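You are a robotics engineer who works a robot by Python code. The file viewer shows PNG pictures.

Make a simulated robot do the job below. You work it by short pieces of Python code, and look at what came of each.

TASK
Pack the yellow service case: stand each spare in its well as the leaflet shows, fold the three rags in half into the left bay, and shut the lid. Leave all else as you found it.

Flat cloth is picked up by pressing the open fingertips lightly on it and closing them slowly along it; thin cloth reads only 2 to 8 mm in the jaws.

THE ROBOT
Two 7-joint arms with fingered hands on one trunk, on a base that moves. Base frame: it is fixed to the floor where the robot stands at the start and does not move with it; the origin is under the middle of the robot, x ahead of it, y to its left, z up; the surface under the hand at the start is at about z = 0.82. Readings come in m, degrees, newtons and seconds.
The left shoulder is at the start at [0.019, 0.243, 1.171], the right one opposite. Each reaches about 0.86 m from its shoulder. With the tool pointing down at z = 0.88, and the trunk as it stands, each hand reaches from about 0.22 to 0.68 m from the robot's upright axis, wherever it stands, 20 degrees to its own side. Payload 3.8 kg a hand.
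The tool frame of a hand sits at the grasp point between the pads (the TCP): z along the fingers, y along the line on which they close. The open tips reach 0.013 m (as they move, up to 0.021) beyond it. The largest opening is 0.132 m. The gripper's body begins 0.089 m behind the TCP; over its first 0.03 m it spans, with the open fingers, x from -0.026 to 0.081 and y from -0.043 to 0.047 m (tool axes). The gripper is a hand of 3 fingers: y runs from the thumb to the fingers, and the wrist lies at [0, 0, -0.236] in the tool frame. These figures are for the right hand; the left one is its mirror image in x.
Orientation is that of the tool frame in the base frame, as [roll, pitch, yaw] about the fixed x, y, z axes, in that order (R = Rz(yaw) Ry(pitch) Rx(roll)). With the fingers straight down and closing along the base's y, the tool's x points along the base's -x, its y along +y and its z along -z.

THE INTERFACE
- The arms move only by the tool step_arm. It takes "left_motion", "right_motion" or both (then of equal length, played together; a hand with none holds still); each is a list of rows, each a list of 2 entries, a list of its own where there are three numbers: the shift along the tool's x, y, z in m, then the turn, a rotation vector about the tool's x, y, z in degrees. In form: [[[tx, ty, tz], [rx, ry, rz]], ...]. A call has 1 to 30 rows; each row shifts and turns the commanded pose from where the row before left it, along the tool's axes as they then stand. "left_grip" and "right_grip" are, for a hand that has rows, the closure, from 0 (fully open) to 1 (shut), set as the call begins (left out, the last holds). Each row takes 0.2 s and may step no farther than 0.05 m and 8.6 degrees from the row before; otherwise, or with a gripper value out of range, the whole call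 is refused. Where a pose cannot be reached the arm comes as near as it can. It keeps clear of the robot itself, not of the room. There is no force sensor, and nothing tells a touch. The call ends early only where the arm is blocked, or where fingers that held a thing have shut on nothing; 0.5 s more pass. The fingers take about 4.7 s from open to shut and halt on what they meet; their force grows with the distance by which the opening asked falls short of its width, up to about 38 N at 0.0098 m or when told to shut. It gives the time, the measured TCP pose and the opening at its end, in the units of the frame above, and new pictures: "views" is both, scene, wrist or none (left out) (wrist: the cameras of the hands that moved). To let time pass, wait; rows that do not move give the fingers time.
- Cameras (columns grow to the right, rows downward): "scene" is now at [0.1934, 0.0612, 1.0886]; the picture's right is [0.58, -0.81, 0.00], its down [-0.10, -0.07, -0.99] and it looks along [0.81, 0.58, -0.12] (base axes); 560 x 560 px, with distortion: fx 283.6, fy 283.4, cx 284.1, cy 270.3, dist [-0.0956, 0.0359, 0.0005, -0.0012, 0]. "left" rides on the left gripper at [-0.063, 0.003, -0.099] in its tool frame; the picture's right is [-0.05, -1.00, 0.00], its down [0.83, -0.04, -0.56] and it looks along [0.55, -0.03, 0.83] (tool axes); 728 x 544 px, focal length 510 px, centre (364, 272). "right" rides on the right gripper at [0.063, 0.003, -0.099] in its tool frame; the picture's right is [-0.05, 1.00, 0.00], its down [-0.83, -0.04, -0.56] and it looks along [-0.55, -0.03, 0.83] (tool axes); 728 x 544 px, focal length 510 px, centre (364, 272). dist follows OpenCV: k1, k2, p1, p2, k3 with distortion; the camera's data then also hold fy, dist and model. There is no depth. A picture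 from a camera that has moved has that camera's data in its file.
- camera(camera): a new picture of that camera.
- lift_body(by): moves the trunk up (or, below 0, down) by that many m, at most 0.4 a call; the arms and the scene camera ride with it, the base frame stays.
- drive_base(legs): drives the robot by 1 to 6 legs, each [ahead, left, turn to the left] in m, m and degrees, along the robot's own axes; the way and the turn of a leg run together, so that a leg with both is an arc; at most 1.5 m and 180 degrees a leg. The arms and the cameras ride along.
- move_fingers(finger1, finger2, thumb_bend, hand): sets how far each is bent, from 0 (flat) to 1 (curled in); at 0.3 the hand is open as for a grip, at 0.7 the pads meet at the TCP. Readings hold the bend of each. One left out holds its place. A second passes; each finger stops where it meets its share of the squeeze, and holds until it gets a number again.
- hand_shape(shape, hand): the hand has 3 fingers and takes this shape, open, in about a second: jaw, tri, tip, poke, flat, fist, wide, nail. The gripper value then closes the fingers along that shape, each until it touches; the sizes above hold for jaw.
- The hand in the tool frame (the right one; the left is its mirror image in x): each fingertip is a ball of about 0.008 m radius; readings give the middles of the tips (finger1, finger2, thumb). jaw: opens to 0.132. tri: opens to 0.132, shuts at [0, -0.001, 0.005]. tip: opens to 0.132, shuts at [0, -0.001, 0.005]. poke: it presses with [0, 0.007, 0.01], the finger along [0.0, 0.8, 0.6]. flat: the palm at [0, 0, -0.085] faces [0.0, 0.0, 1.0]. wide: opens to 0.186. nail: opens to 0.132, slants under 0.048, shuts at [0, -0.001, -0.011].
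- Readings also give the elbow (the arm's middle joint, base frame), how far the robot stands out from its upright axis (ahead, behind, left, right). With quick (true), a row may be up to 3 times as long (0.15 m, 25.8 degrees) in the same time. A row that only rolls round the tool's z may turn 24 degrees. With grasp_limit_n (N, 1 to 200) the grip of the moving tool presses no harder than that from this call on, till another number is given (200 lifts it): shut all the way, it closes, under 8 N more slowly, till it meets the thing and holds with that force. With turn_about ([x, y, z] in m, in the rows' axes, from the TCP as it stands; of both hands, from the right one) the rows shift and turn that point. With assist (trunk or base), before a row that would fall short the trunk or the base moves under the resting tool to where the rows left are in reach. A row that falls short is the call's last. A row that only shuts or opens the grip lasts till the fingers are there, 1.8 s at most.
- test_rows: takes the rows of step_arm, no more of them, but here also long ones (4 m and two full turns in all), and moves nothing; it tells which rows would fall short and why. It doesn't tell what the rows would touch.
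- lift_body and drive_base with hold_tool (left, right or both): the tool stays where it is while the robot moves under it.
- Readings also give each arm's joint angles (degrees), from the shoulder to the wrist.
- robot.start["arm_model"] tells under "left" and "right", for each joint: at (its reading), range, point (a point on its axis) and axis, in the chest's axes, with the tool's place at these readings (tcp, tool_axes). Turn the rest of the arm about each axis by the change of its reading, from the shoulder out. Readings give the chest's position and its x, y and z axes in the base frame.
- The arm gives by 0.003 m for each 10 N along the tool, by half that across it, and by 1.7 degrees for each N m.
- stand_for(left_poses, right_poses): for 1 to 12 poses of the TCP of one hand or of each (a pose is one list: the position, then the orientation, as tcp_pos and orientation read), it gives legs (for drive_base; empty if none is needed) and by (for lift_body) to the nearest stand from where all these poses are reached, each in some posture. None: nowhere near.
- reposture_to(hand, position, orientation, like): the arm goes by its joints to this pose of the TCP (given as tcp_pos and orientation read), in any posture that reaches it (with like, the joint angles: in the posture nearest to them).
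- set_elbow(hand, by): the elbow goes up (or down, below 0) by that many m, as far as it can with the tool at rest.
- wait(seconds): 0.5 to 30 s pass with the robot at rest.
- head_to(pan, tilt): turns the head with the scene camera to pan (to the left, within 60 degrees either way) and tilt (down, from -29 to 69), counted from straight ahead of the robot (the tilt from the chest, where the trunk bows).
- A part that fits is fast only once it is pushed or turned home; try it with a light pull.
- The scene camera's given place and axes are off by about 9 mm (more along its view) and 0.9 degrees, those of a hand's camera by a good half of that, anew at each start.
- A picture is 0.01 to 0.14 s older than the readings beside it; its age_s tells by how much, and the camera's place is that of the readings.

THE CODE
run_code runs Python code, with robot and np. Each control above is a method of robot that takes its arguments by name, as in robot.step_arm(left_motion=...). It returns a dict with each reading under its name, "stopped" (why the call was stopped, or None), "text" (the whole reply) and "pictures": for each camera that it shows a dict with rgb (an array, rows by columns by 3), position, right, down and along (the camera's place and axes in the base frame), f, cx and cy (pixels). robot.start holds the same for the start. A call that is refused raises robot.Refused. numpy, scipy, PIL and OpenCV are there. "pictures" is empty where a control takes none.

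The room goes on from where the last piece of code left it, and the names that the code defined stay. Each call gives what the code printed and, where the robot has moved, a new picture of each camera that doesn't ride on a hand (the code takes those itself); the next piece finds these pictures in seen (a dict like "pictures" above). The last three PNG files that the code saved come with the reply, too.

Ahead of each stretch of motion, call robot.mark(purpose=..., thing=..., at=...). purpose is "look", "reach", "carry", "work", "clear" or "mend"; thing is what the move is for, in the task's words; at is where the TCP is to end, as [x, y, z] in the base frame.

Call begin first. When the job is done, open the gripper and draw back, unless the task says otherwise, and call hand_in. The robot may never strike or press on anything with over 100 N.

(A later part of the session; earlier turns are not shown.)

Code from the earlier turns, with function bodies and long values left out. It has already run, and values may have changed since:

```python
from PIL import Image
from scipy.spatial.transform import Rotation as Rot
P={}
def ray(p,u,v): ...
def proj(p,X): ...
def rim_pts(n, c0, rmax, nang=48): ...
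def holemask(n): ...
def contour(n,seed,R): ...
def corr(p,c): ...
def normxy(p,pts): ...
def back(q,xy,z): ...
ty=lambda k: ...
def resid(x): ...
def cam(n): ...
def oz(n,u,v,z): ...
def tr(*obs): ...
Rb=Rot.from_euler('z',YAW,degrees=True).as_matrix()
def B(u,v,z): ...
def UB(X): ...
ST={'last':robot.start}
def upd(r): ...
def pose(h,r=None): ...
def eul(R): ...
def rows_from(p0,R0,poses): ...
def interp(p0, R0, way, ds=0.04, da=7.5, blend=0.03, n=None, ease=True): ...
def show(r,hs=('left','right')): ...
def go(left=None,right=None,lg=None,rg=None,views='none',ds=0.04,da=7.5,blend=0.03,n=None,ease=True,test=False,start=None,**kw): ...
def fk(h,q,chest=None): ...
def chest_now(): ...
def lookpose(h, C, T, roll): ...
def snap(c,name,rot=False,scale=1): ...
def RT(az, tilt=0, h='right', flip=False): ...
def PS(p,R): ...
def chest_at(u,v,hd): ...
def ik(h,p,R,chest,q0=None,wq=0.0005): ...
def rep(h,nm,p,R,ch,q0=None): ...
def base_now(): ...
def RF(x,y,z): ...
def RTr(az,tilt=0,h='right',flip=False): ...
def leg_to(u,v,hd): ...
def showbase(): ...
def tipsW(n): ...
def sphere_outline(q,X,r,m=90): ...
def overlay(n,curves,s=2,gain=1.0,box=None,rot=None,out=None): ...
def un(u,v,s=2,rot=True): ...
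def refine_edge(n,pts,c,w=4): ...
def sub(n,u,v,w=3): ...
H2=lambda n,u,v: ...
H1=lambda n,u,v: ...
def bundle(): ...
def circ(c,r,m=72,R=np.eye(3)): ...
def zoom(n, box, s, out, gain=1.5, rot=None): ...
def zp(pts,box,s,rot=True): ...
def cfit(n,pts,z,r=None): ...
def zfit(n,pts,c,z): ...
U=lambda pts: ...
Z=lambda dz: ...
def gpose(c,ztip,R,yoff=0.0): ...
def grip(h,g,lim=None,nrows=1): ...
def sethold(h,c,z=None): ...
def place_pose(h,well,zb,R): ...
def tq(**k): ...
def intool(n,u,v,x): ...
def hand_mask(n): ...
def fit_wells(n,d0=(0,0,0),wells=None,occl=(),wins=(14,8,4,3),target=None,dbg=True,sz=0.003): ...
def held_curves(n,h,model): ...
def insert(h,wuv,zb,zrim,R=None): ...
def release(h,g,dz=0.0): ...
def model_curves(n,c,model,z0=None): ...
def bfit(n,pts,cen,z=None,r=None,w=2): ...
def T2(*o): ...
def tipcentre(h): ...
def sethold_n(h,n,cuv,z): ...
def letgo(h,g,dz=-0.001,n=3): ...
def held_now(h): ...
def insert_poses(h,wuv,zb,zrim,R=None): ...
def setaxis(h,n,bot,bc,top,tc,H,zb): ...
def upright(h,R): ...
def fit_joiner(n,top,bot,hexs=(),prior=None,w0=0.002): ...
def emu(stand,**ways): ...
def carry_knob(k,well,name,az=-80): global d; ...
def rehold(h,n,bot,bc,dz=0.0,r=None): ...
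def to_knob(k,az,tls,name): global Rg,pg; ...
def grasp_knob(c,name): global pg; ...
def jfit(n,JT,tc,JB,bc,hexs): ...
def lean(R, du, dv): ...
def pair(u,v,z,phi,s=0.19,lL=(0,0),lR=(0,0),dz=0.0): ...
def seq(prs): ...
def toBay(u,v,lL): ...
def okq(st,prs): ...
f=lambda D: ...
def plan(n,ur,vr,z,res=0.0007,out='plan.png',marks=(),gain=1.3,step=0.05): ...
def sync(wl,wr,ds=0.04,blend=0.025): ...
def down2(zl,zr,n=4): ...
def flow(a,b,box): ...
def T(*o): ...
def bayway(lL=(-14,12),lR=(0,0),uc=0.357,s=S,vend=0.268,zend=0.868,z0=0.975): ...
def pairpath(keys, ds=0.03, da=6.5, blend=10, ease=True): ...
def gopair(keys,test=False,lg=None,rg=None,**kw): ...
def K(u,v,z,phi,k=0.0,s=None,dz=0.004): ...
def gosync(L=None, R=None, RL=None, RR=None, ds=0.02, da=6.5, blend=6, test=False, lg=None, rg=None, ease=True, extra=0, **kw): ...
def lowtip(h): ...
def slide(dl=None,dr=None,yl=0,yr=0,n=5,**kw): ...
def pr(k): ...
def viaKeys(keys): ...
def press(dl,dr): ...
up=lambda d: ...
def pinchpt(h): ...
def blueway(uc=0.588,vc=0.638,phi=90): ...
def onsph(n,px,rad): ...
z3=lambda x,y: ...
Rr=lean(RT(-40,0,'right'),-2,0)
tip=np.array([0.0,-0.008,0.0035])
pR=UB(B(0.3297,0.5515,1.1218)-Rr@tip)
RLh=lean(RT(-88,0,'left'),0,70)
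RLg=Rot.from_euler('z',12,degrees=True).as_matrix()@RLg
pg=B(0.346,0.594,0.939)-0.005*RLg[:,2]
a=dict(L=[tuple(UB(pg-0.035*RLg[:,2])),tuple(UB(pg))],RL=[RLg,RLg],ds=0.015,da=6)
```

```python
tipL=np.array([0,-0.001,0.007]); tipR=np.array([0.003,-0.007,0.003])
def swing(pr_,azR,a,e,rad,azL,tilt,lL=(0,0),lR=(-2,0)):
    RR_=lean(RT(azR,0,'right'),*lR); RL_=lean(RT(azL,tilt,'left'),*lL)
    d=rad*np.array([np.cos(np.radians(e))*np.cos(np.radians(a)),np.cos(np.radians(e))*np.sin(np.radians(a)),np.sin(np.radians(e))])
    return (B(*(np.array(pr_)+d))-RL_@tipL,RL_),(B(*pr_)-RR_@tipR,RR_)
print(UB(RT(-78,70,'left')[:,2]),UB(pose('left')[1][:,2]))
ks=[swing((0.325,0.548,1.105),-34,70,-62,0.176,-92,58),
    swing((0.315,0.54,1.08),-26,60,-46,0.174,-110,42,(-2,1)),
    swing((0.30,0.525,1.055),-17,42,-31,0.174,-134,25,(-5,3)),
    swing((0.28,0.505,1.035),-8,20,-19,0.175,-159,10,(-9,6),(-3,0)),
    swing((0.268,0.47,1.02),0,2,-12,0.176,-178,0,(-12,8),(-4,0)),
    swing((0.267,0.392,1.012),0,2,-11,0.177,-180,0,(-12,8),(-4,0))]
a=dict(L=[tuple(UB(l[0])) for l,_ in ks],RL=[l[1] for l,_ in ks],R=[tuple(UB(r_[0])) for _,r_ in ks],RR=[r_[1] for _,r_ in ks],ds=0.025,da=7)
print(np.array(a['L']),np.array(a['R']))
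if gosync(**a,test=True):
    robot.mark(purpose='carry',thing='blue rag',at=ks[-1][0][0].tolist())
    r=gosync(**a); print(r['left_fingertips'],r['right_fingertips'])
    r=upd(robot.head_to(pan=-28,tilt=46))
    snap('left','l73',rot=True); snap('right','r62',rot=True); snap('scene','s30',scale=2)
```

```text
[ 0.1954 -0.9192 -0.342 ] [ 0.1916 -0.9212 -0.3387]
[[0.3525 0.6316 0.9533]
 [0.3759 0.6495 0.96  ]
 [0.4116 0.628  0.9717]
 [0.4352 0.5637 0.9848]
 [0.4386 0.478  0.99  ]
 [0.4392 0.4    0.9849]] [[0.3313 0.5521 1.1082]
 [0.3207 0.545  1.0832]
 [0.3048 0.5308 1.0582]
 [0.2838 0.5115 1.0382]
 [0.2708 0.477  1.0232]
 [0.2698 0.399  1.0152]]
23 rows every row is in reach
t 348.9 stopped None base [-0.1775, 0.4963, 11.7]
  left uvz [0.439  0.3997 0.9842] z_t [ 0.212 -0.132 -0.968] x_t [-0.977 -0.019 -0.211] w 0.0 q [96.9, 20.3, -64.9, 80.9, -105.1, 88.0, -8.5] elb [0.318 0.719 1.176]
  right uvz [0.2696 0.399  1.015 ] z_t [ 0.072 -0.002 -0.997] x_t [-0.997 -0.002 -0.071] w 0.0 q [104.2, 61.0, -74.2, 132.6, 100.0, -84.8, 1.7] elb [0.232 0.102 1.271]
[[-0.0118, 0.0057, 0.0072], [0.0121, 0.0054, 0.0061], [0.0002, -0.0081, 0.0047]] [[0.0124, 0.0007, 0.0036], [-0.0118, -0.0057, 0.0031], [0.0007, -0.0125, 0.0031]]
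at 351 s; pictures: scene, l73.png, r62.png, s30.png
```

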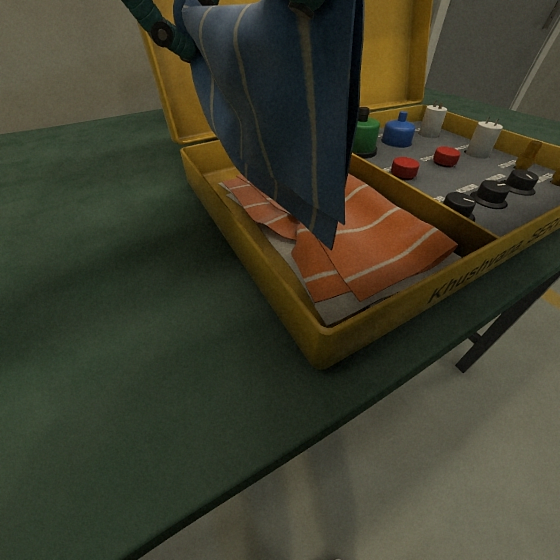

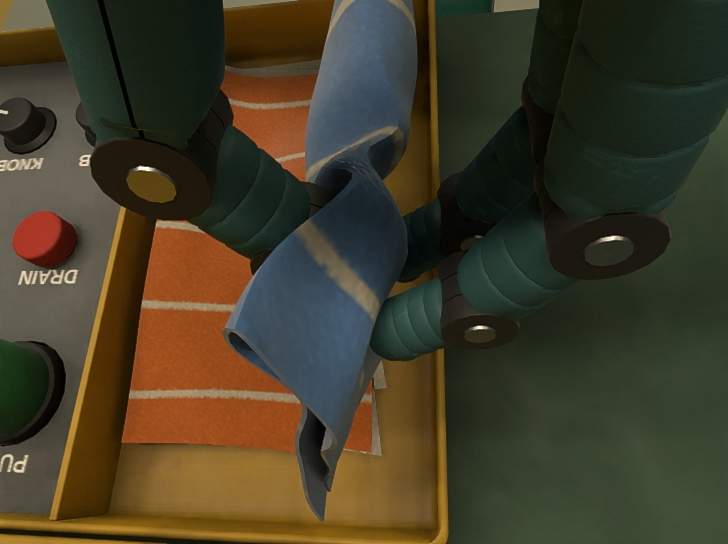

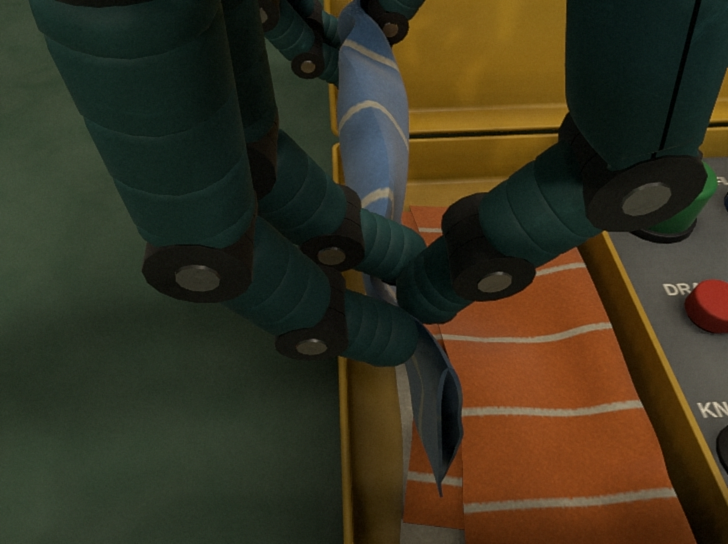

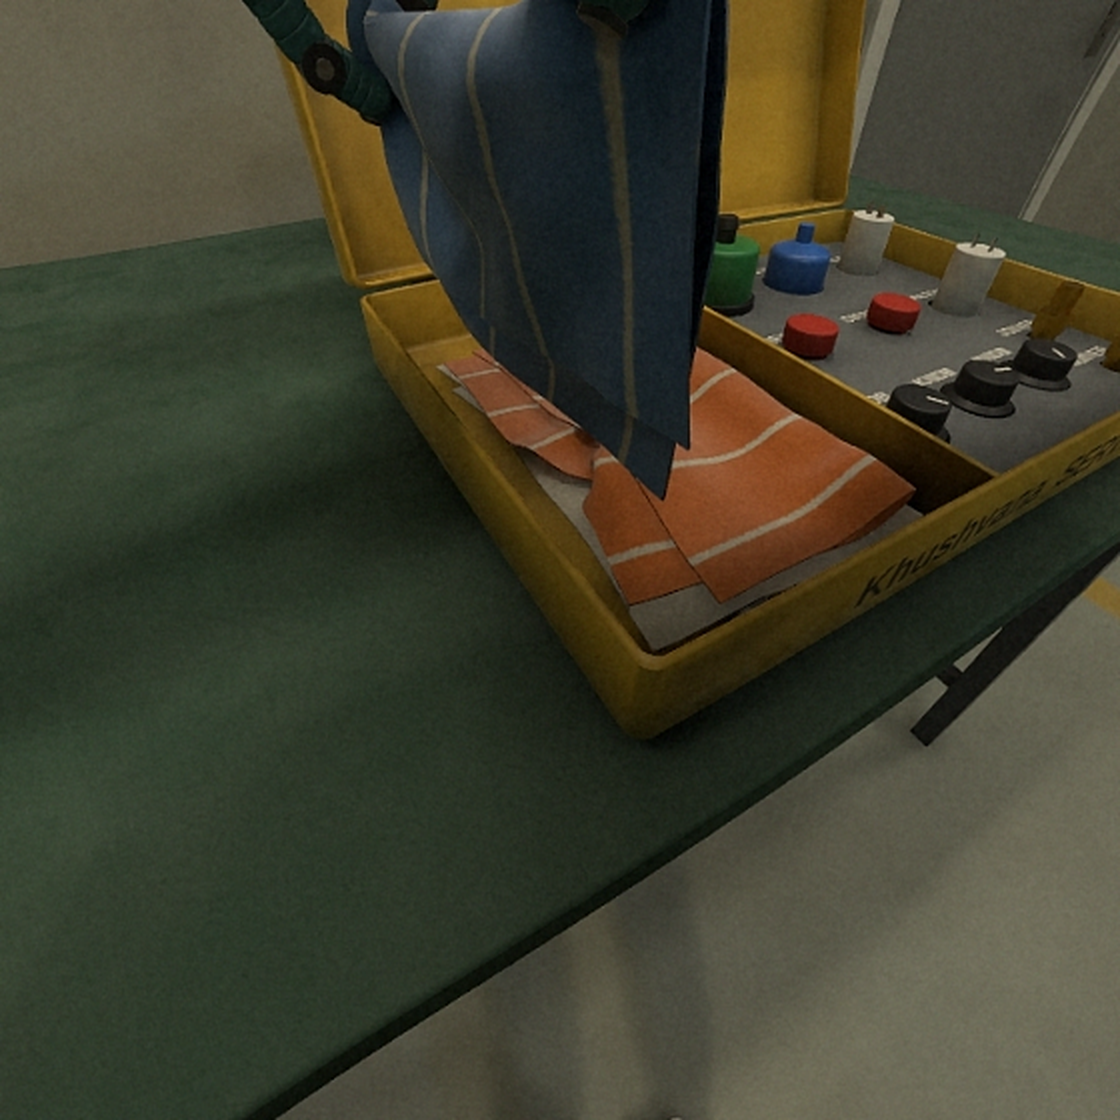

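```python
print('top near',T(('s30',345,224.5),('r62',*un(441,496,1))))
print('bot near',T(('s30',331.5,250),('r62',*un(441,496,1))),T(('s30',331.5,250),('r62',*un(432,470,1))))
for nm,px in (('far a',(330,490)),('far b',(323,520)),('fold end',(226,330))):
    o,d=ray(cam('l73'),*un(*px,1)); d=d/np.linalg.norm(d); print(nm,[UB(o+d*t) for t in (0.08,0.16,0.19,0.21,0.23)])
print(pinchpt('left'),pinchpt('right'))
zoom('s30',(170,0,380,270),4,'z1.png',gain=2.0,rot=False); zoom('l73',(200,120,440,544),2.6,'z2.png',gain=1.8)
```

```text
top near (array([0.247 , 0.3738, 0.9038]), [0.0003, 0.0003])
bot near (array([0.2553, 0.371 , 0.8758]), [0.0025, 0.0025]) (array([0.2649, 0.3692, 0.8695]), [0.0026, 0.0026])
far a [array([0.4872, 0.3976, 1.0209]), array([0.4895, 0.3813, 0.9426]), array([0.4903, 0.3752, 0.9132]), array([0.4909, 0.3712, 0.8936]), array([0.4914, 0.3671, 0.8741])]
far b [array([0.4911, 0.3969, 1.0212]), array([0.4972, 0.3798, 0.9433]), array([0.4995, 0.3735, 0.9141]), array([0.5011, 0.3692, 0.8946]), array([0.5026, 0.365 , 0.8751])]
fold end [array([0.4653, 0.3822, 1.0284]), array([0.4457, 0.3504, 0.9577]), array([0.4383, 0.3385, 0.9311]), array([0.4334, 0.3306, 0.9134]), array([0.4284, 0.3226, 0.8958])]
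[0.4401 0.3977 0.9788] [0.2695 0.3916 1.0119]
at 351 s; pictures: z1.png, z2.png
```

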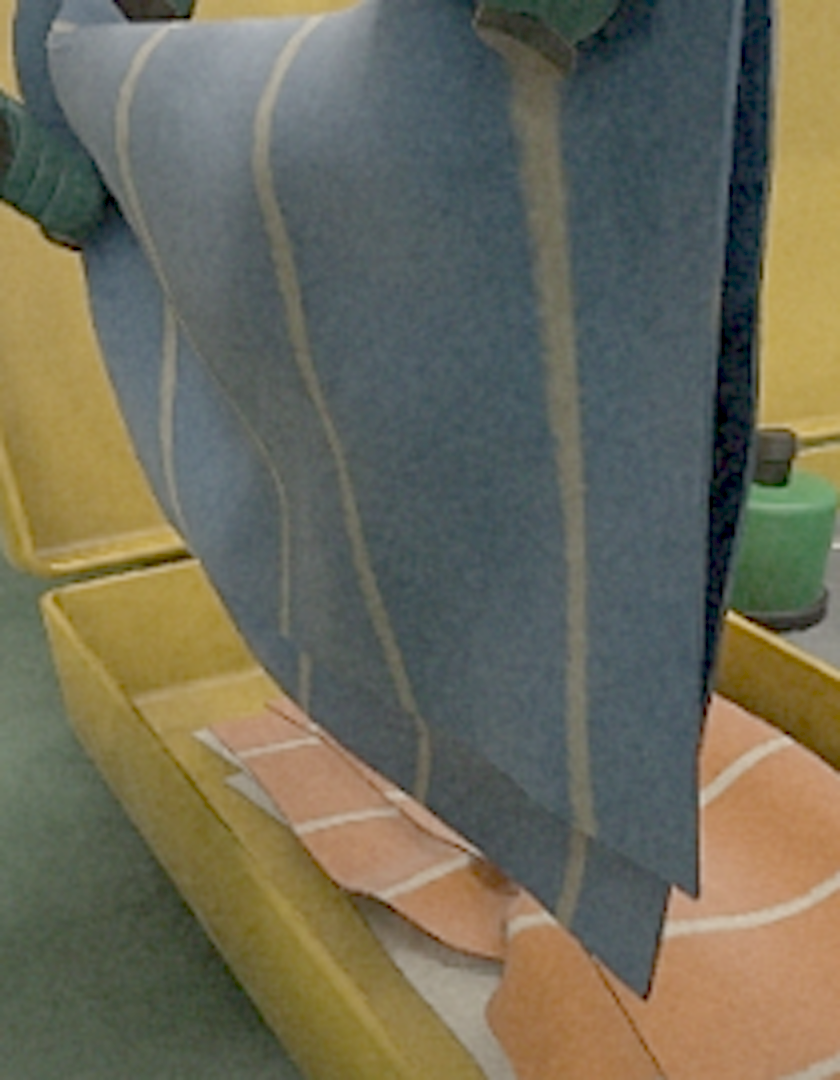

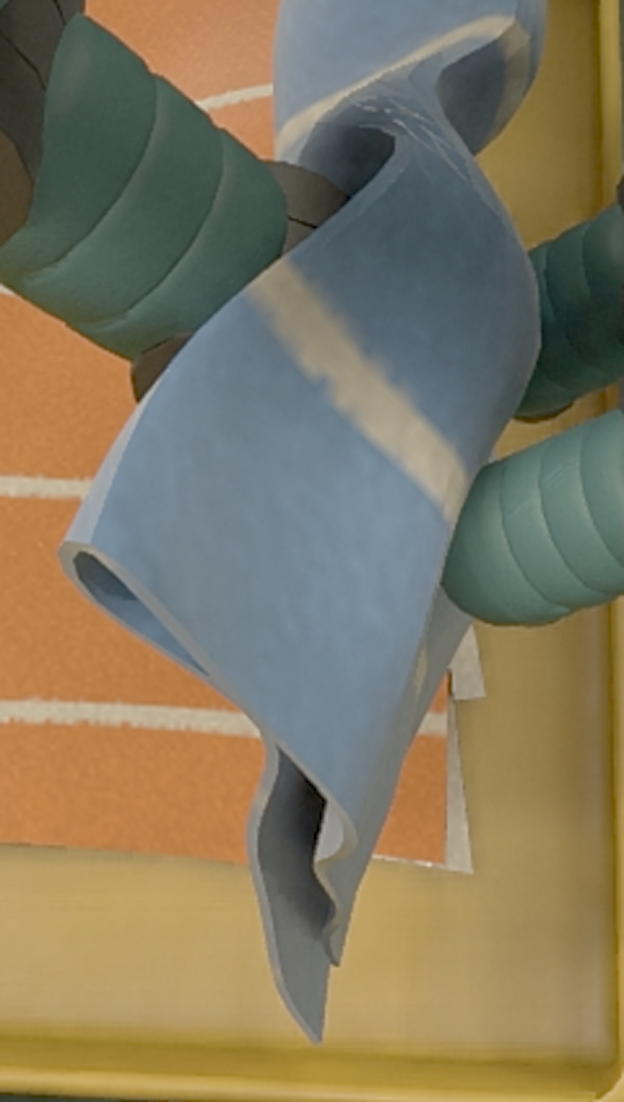

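```python
a=dict(L=[(0.427,0.412,0.955),(0.425,0.412,0.922),(0.425,0.398,0.901),(0.425,0.358,0.874),(0.425,0.322,0.867)],
       R=[(0.258,0.412,0.995),(0.256,0.413,0.972),(0.256,0.399,0.944),(0.256,0.345,0.897),(0.256,0.292,0.874)],ds=0.016)
if gosync(**a,test=True):
    robot.mark(purpose='carry',thing='blue rag',at=B(0.425,0.322,0.867).tolist())
    r=gosync(**a); print(r['left_fingertips'],r['right_fingertips'])
    snap('left','l74',rot=True); snap('right','r63',rot=True); snap('scene','s31',scale=2)
```

```text
16 rows every row is in reach
t 354.4 stopped None base [-0.1775, 0.4963, 11.7]
  left uvz [0.4243 0.3215 0.8677] z_t [ 0.213 -0.134 -0.968] x_t [-0.977 -0.017 -0.213] w 0.0 q [91.6, 3.3, -71.9, 63.0, -113.9, 77.6, -9.2] elb [0.291 0.64  1.116]
  right uvz [0.2567 0.2924 0.8732] z_t [ 0.07  -0.    -0.998] x_t [-0.998  0.    -0.07 ] w 0.0 q [85.6, 76.3, -89.4, 139.0, 74.0, -70.5, -8.0] elb [0.166 0.021 1.211]
[[-0.0118, 0.0057, 0.0072], [0.0121, 0.0054, 0.0061], [0.0002, -0.0081, 0.0047]] [[0.0124, 0.0007, 0.0036], [-0.0118, -0.0057, 0.0031], [0.0007, -0.0125, 0.0031]]
at 354 s; pictures: scene, l74.png, r63.png, s31.png
```

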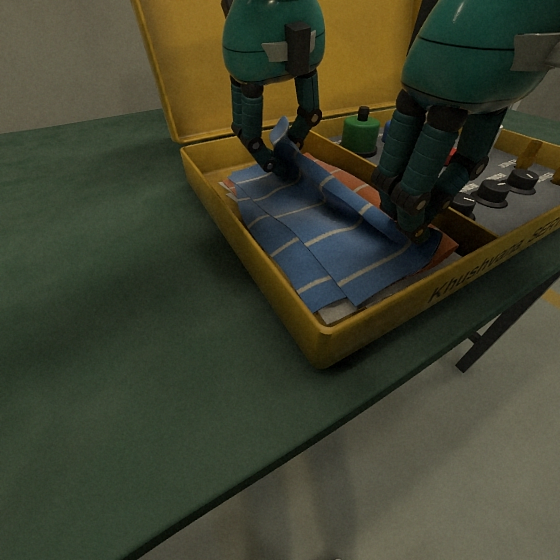

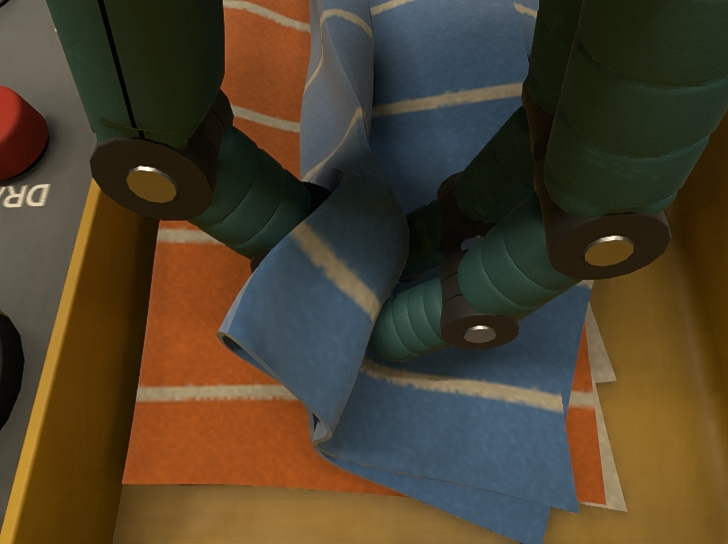

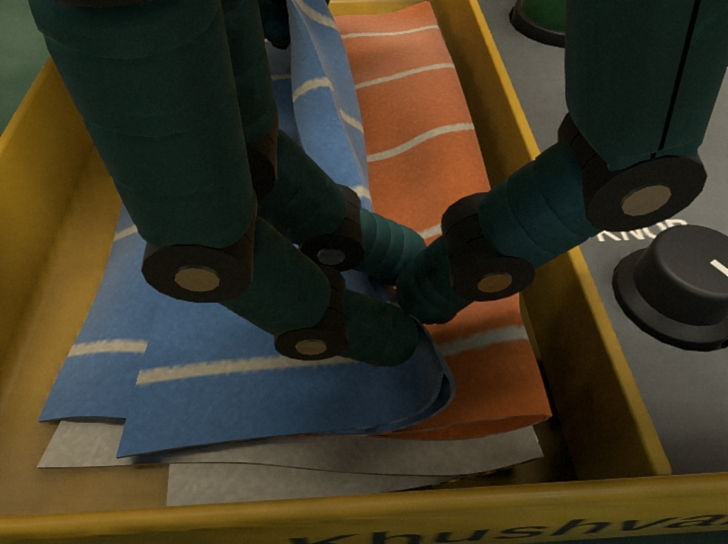

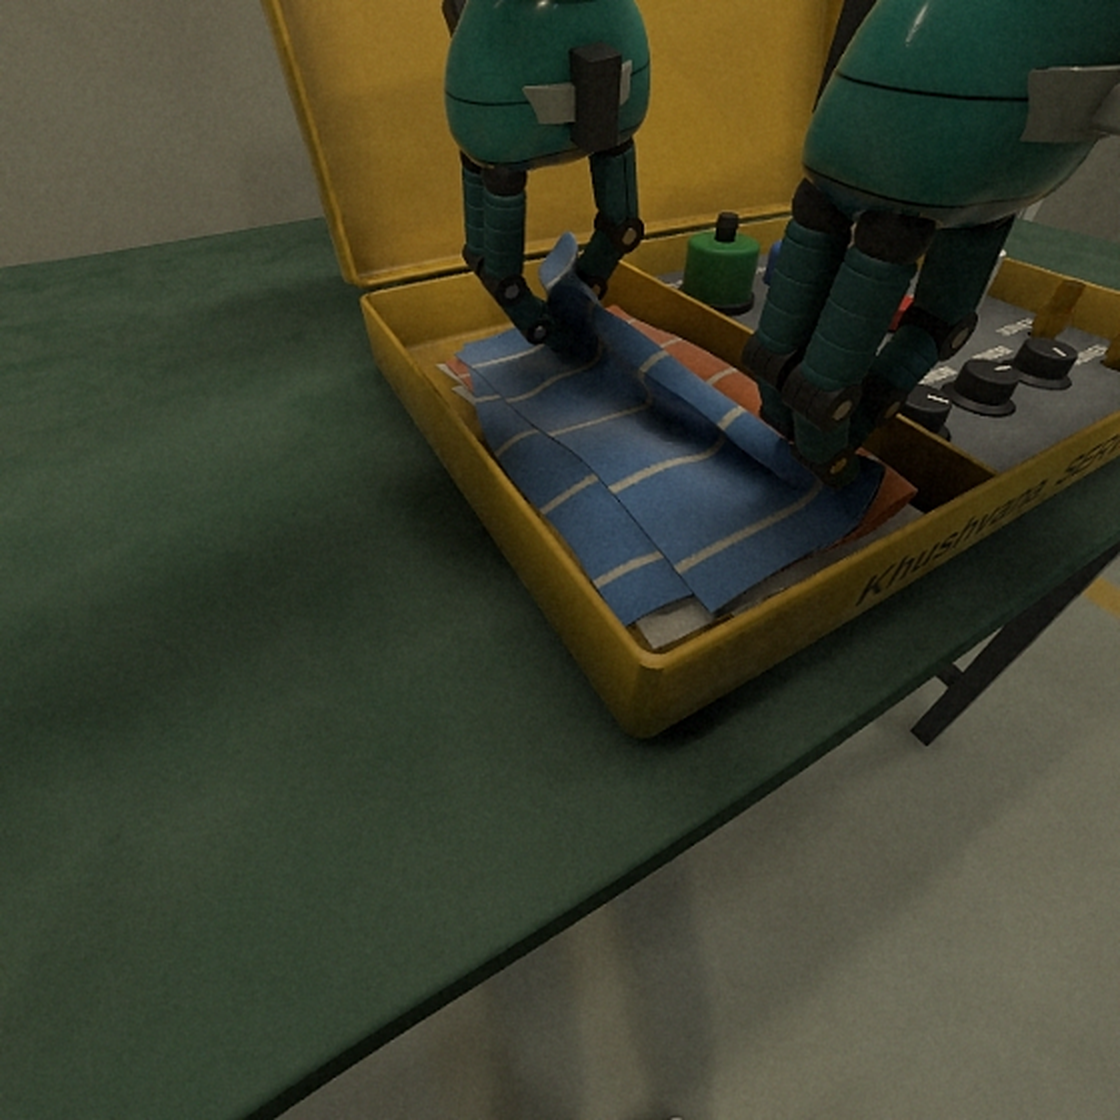

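```python
r=slide((0.001,-0.019,0.001),(-0.001,-0.014,0.0),n=3)
snap('scene','s32',scale=2)
robot.mark(purpose='clear',thing='blue rag',at=B(0.425,0.303,0.875).tolist())
a={}
for h,dz in (('left',0.006),('right',0.004)):
    p,R=pose(h); a[h+'_motion']=rows_from(p,R,[(p+Z(dz*t),R) for t in np.linspace(0,1,9)[1:]])
r=upd(robot.step_arm(**a,left_grip=1-0.075/0.132,right_grip=1-0.03/0.132)); show(r)
snap('left','l75',rot=True); snap('scene','s33',scale=2)
```

```text
t 355.4 stopped None base [-0.1775, 0.4963, 11.7]
  left uvz [0.4249 0.3024 0.8675] z_t [ 0.213 -0.134 -0.968] x_t [-0.977 -0.017 -0.213] w 0.0 q [93.1, -0.8, -71.6, 56.6, -113.3, 76.7, -11.0] elb [0.281 0.617 1.119]
  right uvz [0.2547 0.2789 0.8734] z_t [ 0.071  0.002 -0.997] x_t [-0.997  0.    -0.071] w 0.0 q [84.9, 79.1, -89.5, 139.4, 74.1, -69.5, -10.5] elb [0.152 0.012 1.215]
t 358.1 stopped None base [-0.1775, 0.4962, 11.7]
  left uvz [0.4251 0.3028 0.8742] z_t [ 0.207 -0.13  -0.97 ] x_t [-0.978 -0.017 -0.206] w 0.0746 q [93.7, -0.6, -71.1, 56.4, -112.5, 77.5, -11.5] elb [0.282 0.617 1.123]
  right uvz [0.2547 0.2789 0.8779] z_t [ 0.071 -0.    -0.997] x_t [-0.997  0.    -0.071] w 0.0302 q [85.3, 79.4, -89.2, 139.7, 74.9, -69.8, -10.6] elb [0.151 0.013 1.217]
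at 358 s; pictures: scene, s32.png, l75.png, s33.png
```

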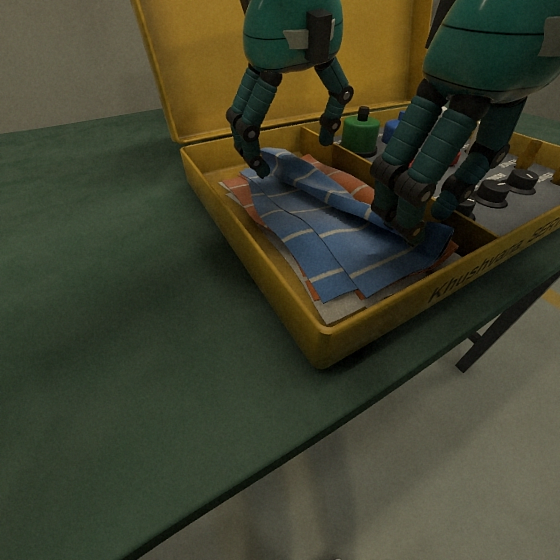

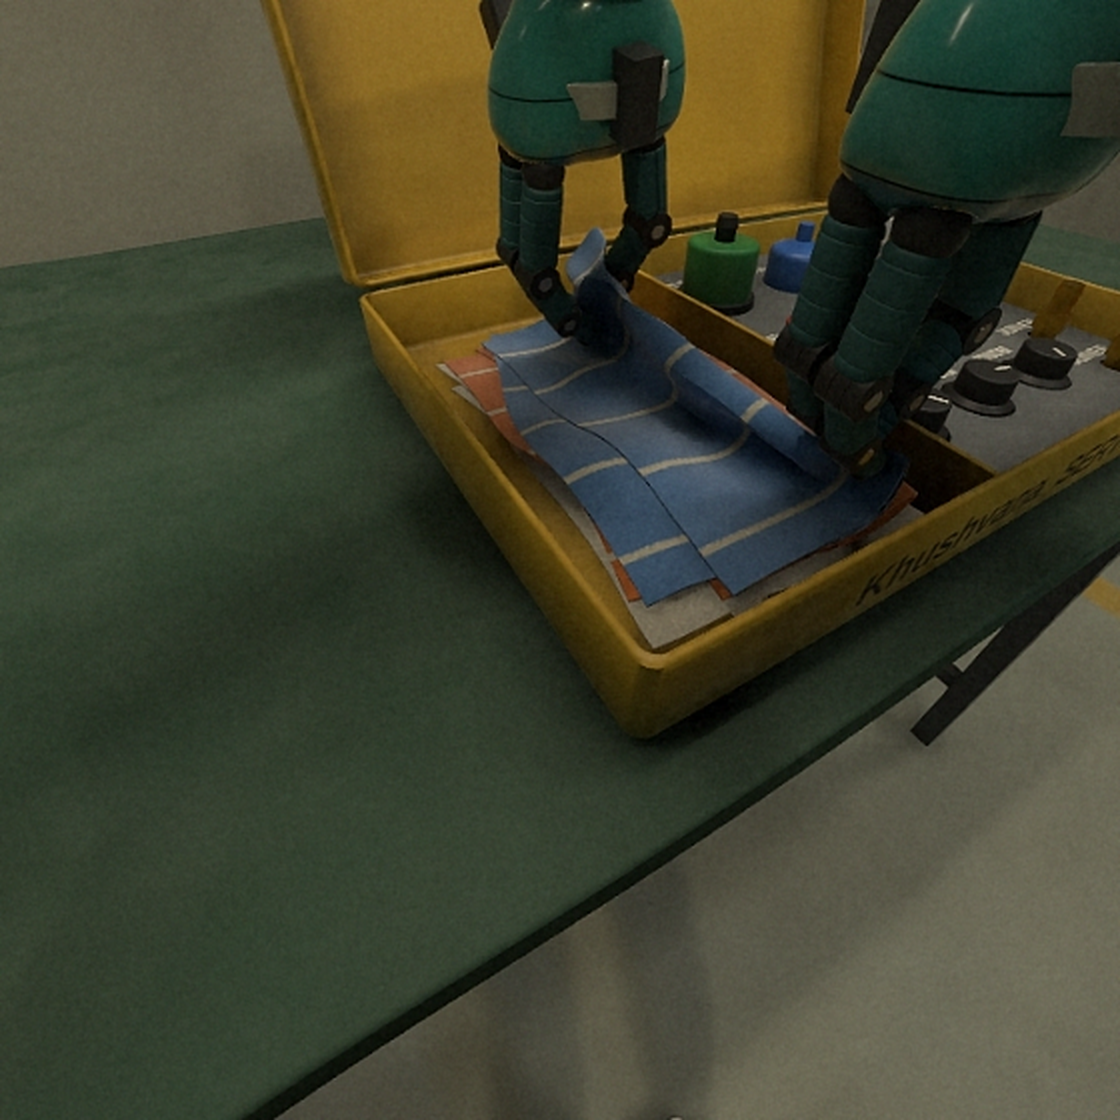

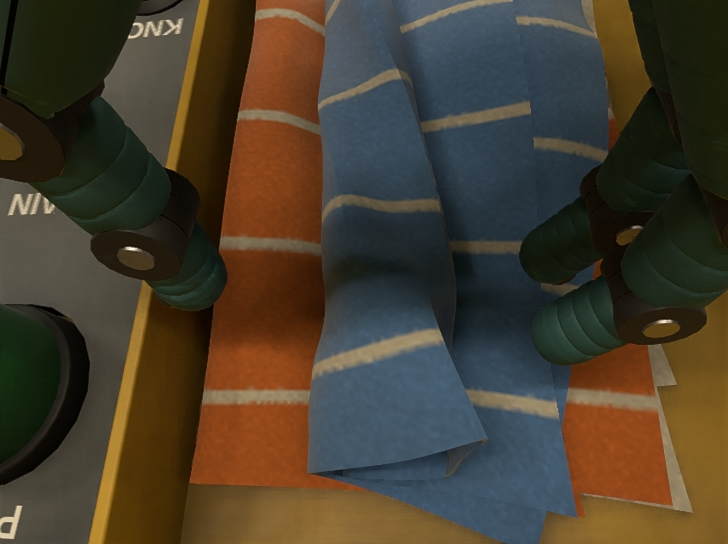

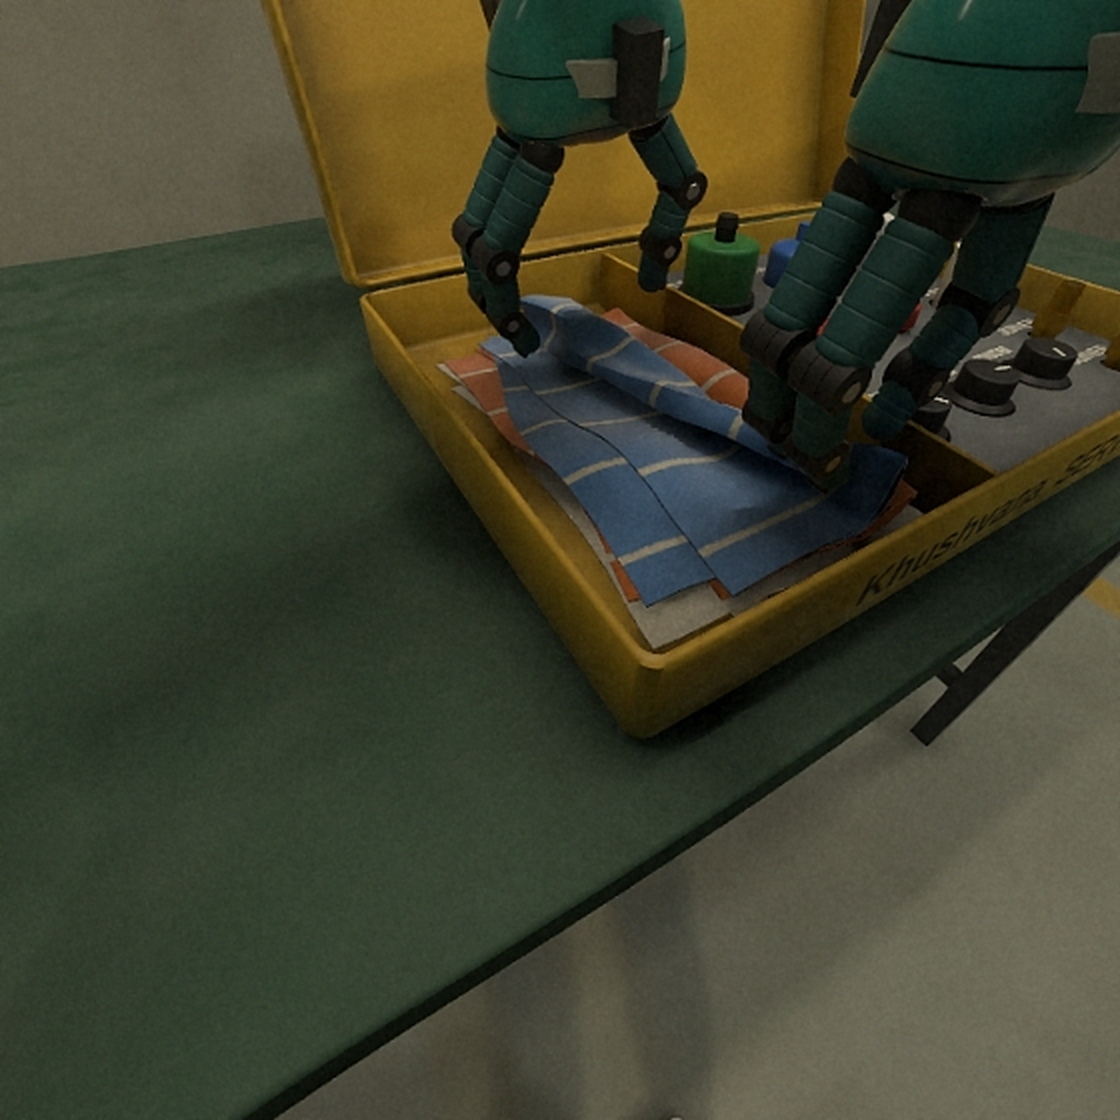

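```python
snap('right','r64',rot=True)
print('s4 edge',T(('s33',294,181),('l75',*un(440,208,1))),'s3 edge',T(('s33',325,201),('l75',*un(410,85,1))))
print('corner',T(('s33',260,149),('l75',*un(487,440,1))))
print('s4 root',T(('s33',316,170),('l75',*un(325,215,1))),'s3 root',T(('s33',339,186),('l75',*un(320,106,1))))
print('root end',T(('s33',285,149),('l75',*un(309,472,1))))
print('top far',T(('s33',240,172),('l75',*un(576,517,1))),'s4 top edge',T(('s33',268,197),('l75',*un(522,247,1))),'s3 top edge',T(('s33',290,211),('l75',*un(530,108,1))))
p,R=pose('left'); print([UB(p+R@np.array(t)) for t in ST['last']['left_fingertips']])
zoom('s33',(230,130,470,310),5,'z1.png',gain=2.0,rot=False)
```

```text
s4 edge (array([0.3957, 0.3187, 0.8513]), [0.0002, 0.0002]) s3 edge (array([0.3462, 0.3105, 0.8492]), [0.0008, 0.0008])
corner (array([0.4635, 0.327 , 0.8666]), [0.0005, 0.0005])
s4 root (array([0.3995, 0.2854, 0.856 ]), [0.0014, 0.0014]) s3 root (array([0.3581, 0.2822, 0.8545]), [0.0025, 0.0025])
root end (array([0.4715, 0.2855, 0.8563]), [0.0018, 0.0018])
top far (array([0.48  , 0.3507, 0.8351]), [0.0001, 0.0001]) s4 top edge (array([0.4032, 0.3462, 0.8351]), [0.0023, 0.0023]) s3 top edge (array([0.3546, 0.3491, 0.8441]), [0.0008, 0.0008])
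[array([0.4384, 0.3464, 0.8658]), array([0.414 , 0.3472, 0.8608]), array([0.4255, 0.2558, 0.8765])]
at 358 s; pictures: r64.png, z1.png
```

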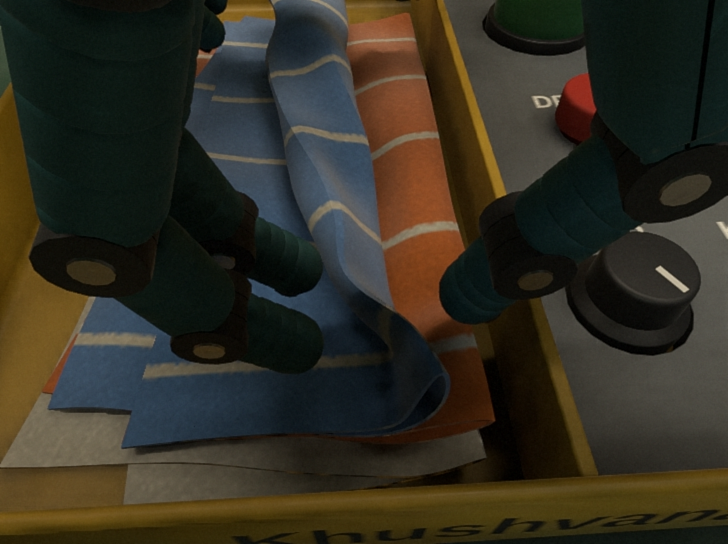

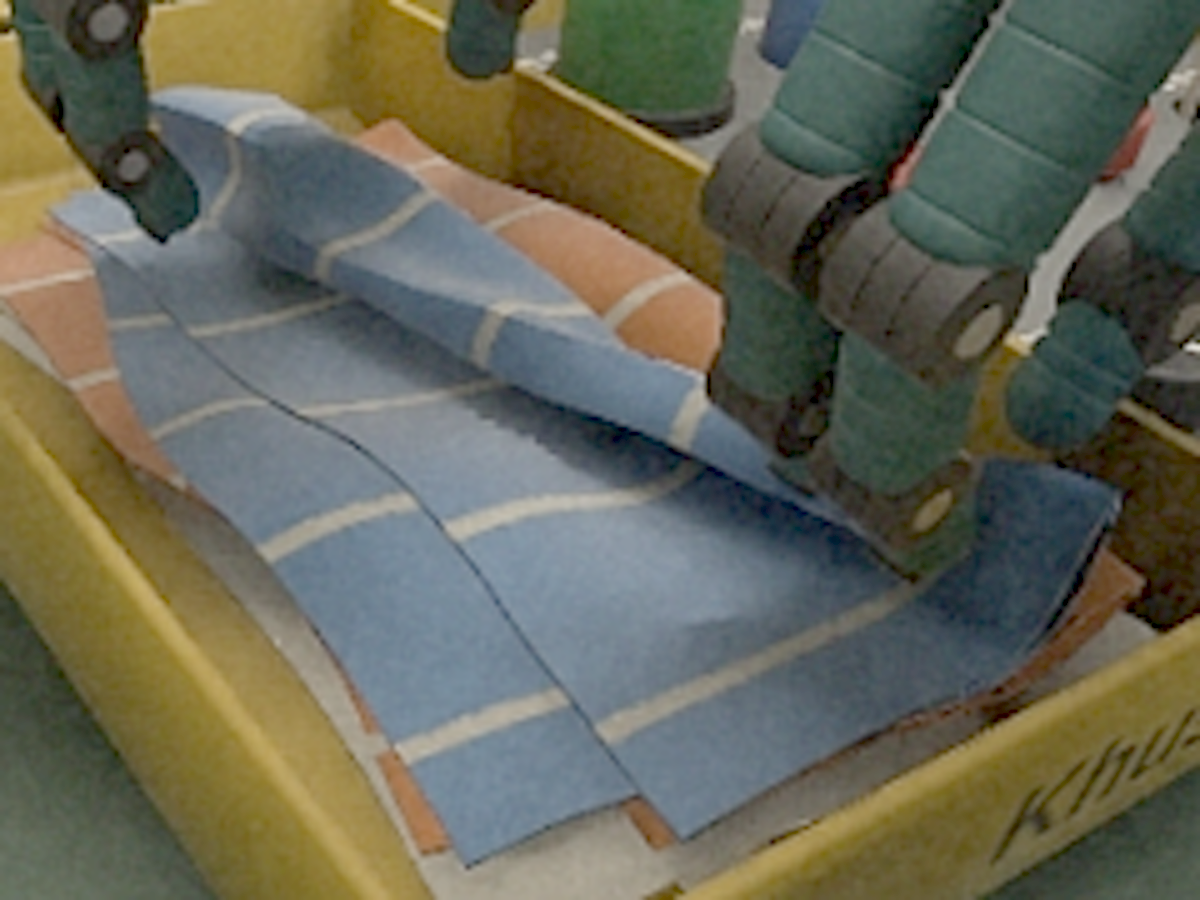

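```python
print('s2 edge',T(('s33',366,219),('r64',*un(311,226,1))),'s2 crest',T(('s33',370,208),('r64',*un(331,205,1))),'near fold corner',T(('s33',453,228),('r64',*un(445,373,1))))
print('s3 crest',T(('s33',329,191),('r64',*un(294,129,1))),'s4 crest',T(('s33',316,169),('r64',*un(341,57,1))),'s5 crest',T(('s33',279,152),('l75',*un(441,335,1))))
for ln in ((0,8),(0,12),(-2,12),(0,16)):
    Rk=lean(RT(-90,0,'left'),*ln)
    a=dict(L=[(0.42,0.325,0.905),(0.40,0.36,0.895),(0.40,0.352,0.863),(0.40,0.305,0.863),(0.40,0.27,0.868)],RL=[lean(RT(-165,0,'left'),-10,9),Rk,Rk,Rk,Rk],
           R=[(0.25,0.28,0.92),(0.25,0.20,0.99),(0.25,0.19,1.0),(0.25,0.19,1.0),(0.25,0.19,1.0)],ds=0.025,da=8)
    print(ln,gosync(**a,test=True))
```

```text
s2 edge (array([0.2999, 0.2985, 0.8525]), [0.0019, 0.0019]) s2 crest (array([0.3039, 0.2912, 0.8593]), [0.0011, 0.0011]) near fold corner (array([0.2356, 0.264 , 0.8695]), [0.0, 0.0])
s3 crest (array([0.3495, 0.3053, 0.858 ]), [0.0005, 0.0005]) s4 crest (array([0.4027, 0.2851, 0.8566]), [0.0013, 0.0013]) s5 crest (array([0.439 , 0.316 , 0.8688]), [0.0015, 0.0015])
17 rows every row is in reach
(0, 8) True
17 rows every row is in reach
(0, 12) True
17 rows every row is in reach
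(-2, 12) True
17 rows every row is in reach
(0, 16) True
at 358 s; pictures: scene
```

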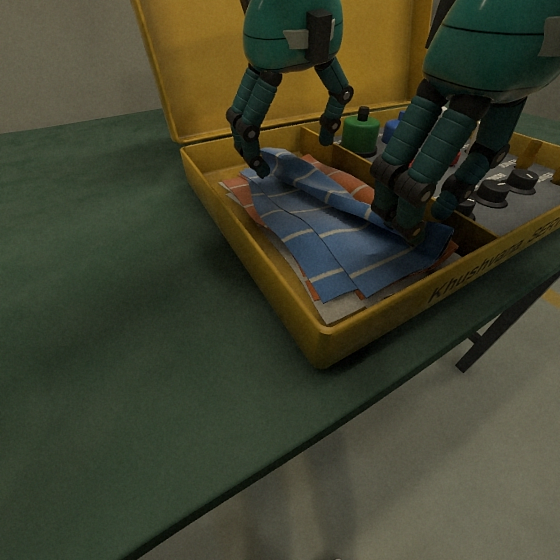

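```python
zoom('l70',(50,60,290,480),3,'z1.png',gain=1.8); zoom('l69',(50,100,290,480),3,'z2.png',gain=1.8)
# which stored pictures see the handle?
Xh=B(0.61,0.19,1.18)
for k in P:
    try:
        q=cam(k); d=(Xh-q['position'])@q['along']; px=proj(q,Xh[None])[0]; H,W=P[k]['rgb'].shape[:2]
        if d>0.05 and 10<px[0]<W-10 and 10<px[1]<H-10: print(k,px.round(),round(d,2),UB(q['position']))
    except Exception as e: pass
```

```text
s0 [281. 175.] 0.42 [0.2145 0.0236 1.0807]
l69 [562. 339.] 0.7 [0.323  0.8472 0.9249]
l70 [549. 358.] 0.65 [0.3394 0.7869 0.9303]
l71 [491. 372.] 0.63 [0.3215 0.7179 0.9106]
l72 [491. 372.] 0.63 [0.3216 0.7179 0.9105]
at 358 s; pictures: z1.png, z2.png
```

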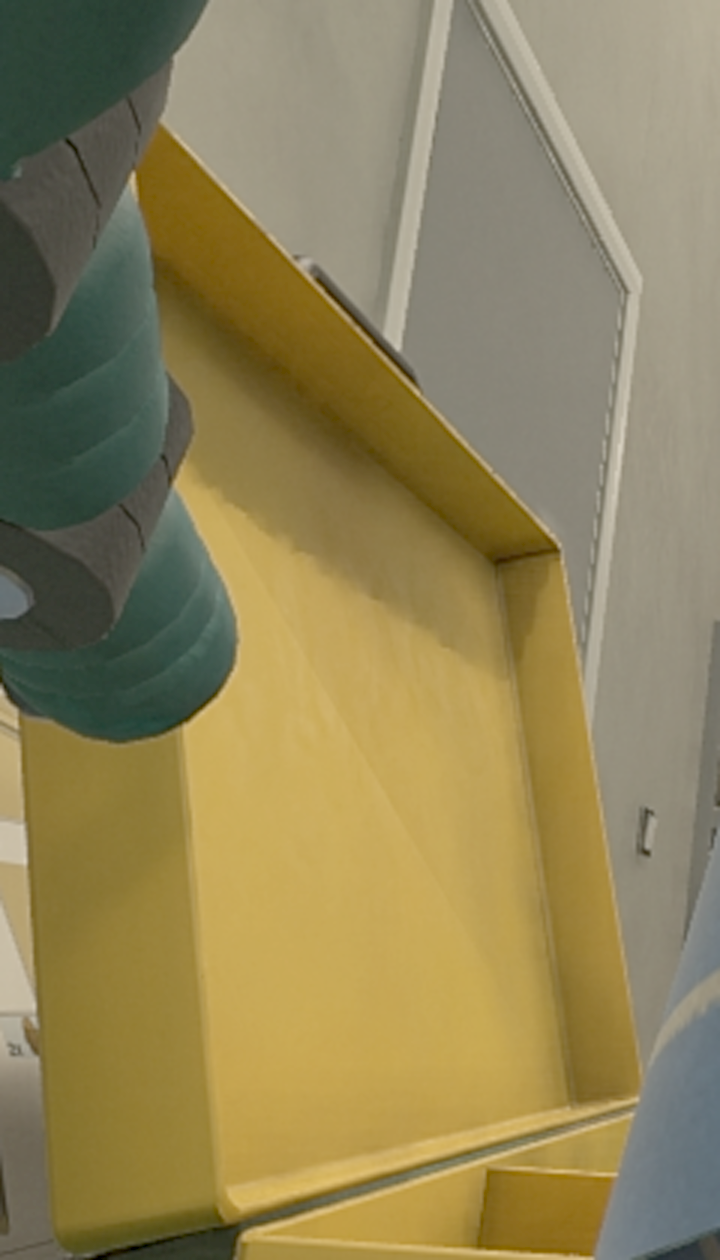

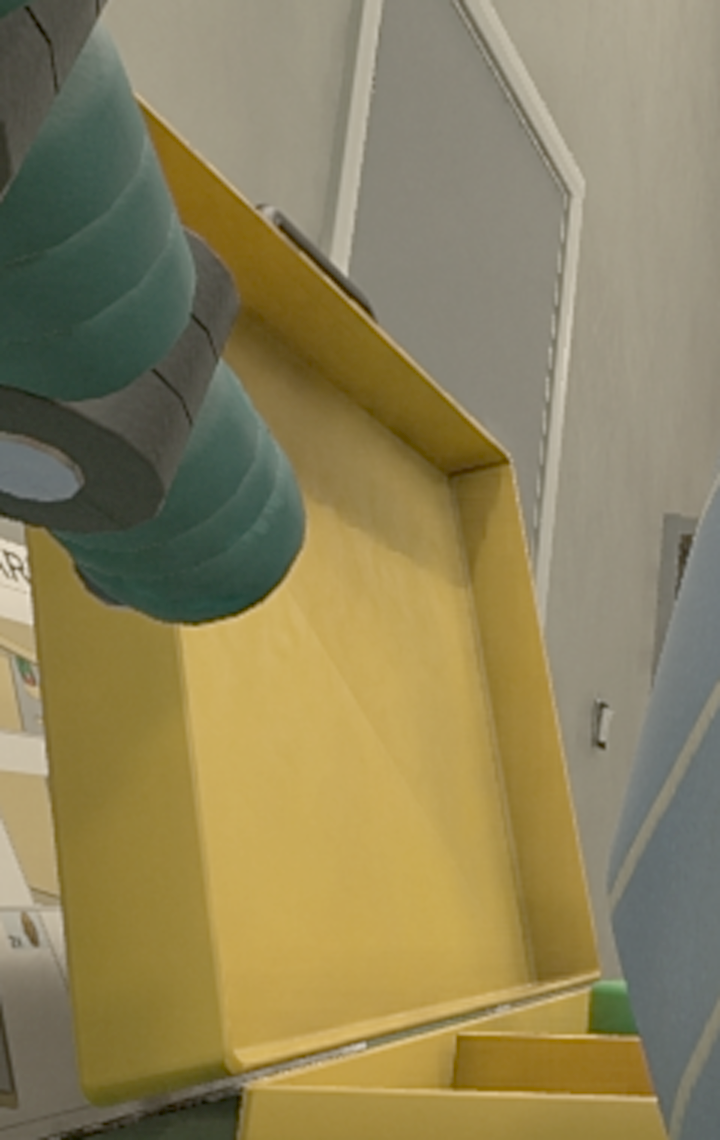

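```python
def onv(n,px,v):
    o,d=ray(cam(n),*px); o=Rb.T@o; d=Rb.T@d; return (o+d*(v-o[1])/d[1]).round(4)
z70=lambda x,y:un(50+x/3,60+y/3,1)
for nm,px,v in (('top-left rim',(163,124),0.41),('bottom-left rim',(228,1222),0.41),('bottom-left back',(58,1248),0.41),('left back mid',(22,730),0.41),('left rim mid',(184,730),0.41),('case back-left top',(238,1235),0.41),('top-right rim',(562,545),-0.034),('top-right inner back',(497,562),-0.03),('bottom-right rim',(640,1102),-0.034),('handle left',(303,256),0.25),('handle right',(415,372),0.13)):
    print(nm,onv('l70',z70(*px),v))
zoom('s0',(170,130,400,260),5,'z1.png',gain=1.5,rot=False)
Image.fromarray(np.ascontiguousarray(P['l71']['rgb'][::-1,::-1])).resize((1456,1088)).save('z2.png')
```

```text
top-left rim [0.5847 0.41   1.1612]
bottom-left rim [0.5151 0.41   0.8735]
bottom-left back [0.5545 0.41   0.8652]
left back mid [0.5889 0.41   0.9869]
left rim mid [0.547  0.41   0.9892]
case back-left top [0.5122 0.41   0.8708]
top-right rim [ 0.5938 -0.034   1.1759]
top-right inner back [ 0.6282 -0.03    1.1629]
bottom-right rim [ 0.5168 -0.034   0.8781]
handle left [0.6222 0.25   1.2037]
handle right [0.6225 0.13   1.2077]
at 358 s; pictures: z1.png, z2.png
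```

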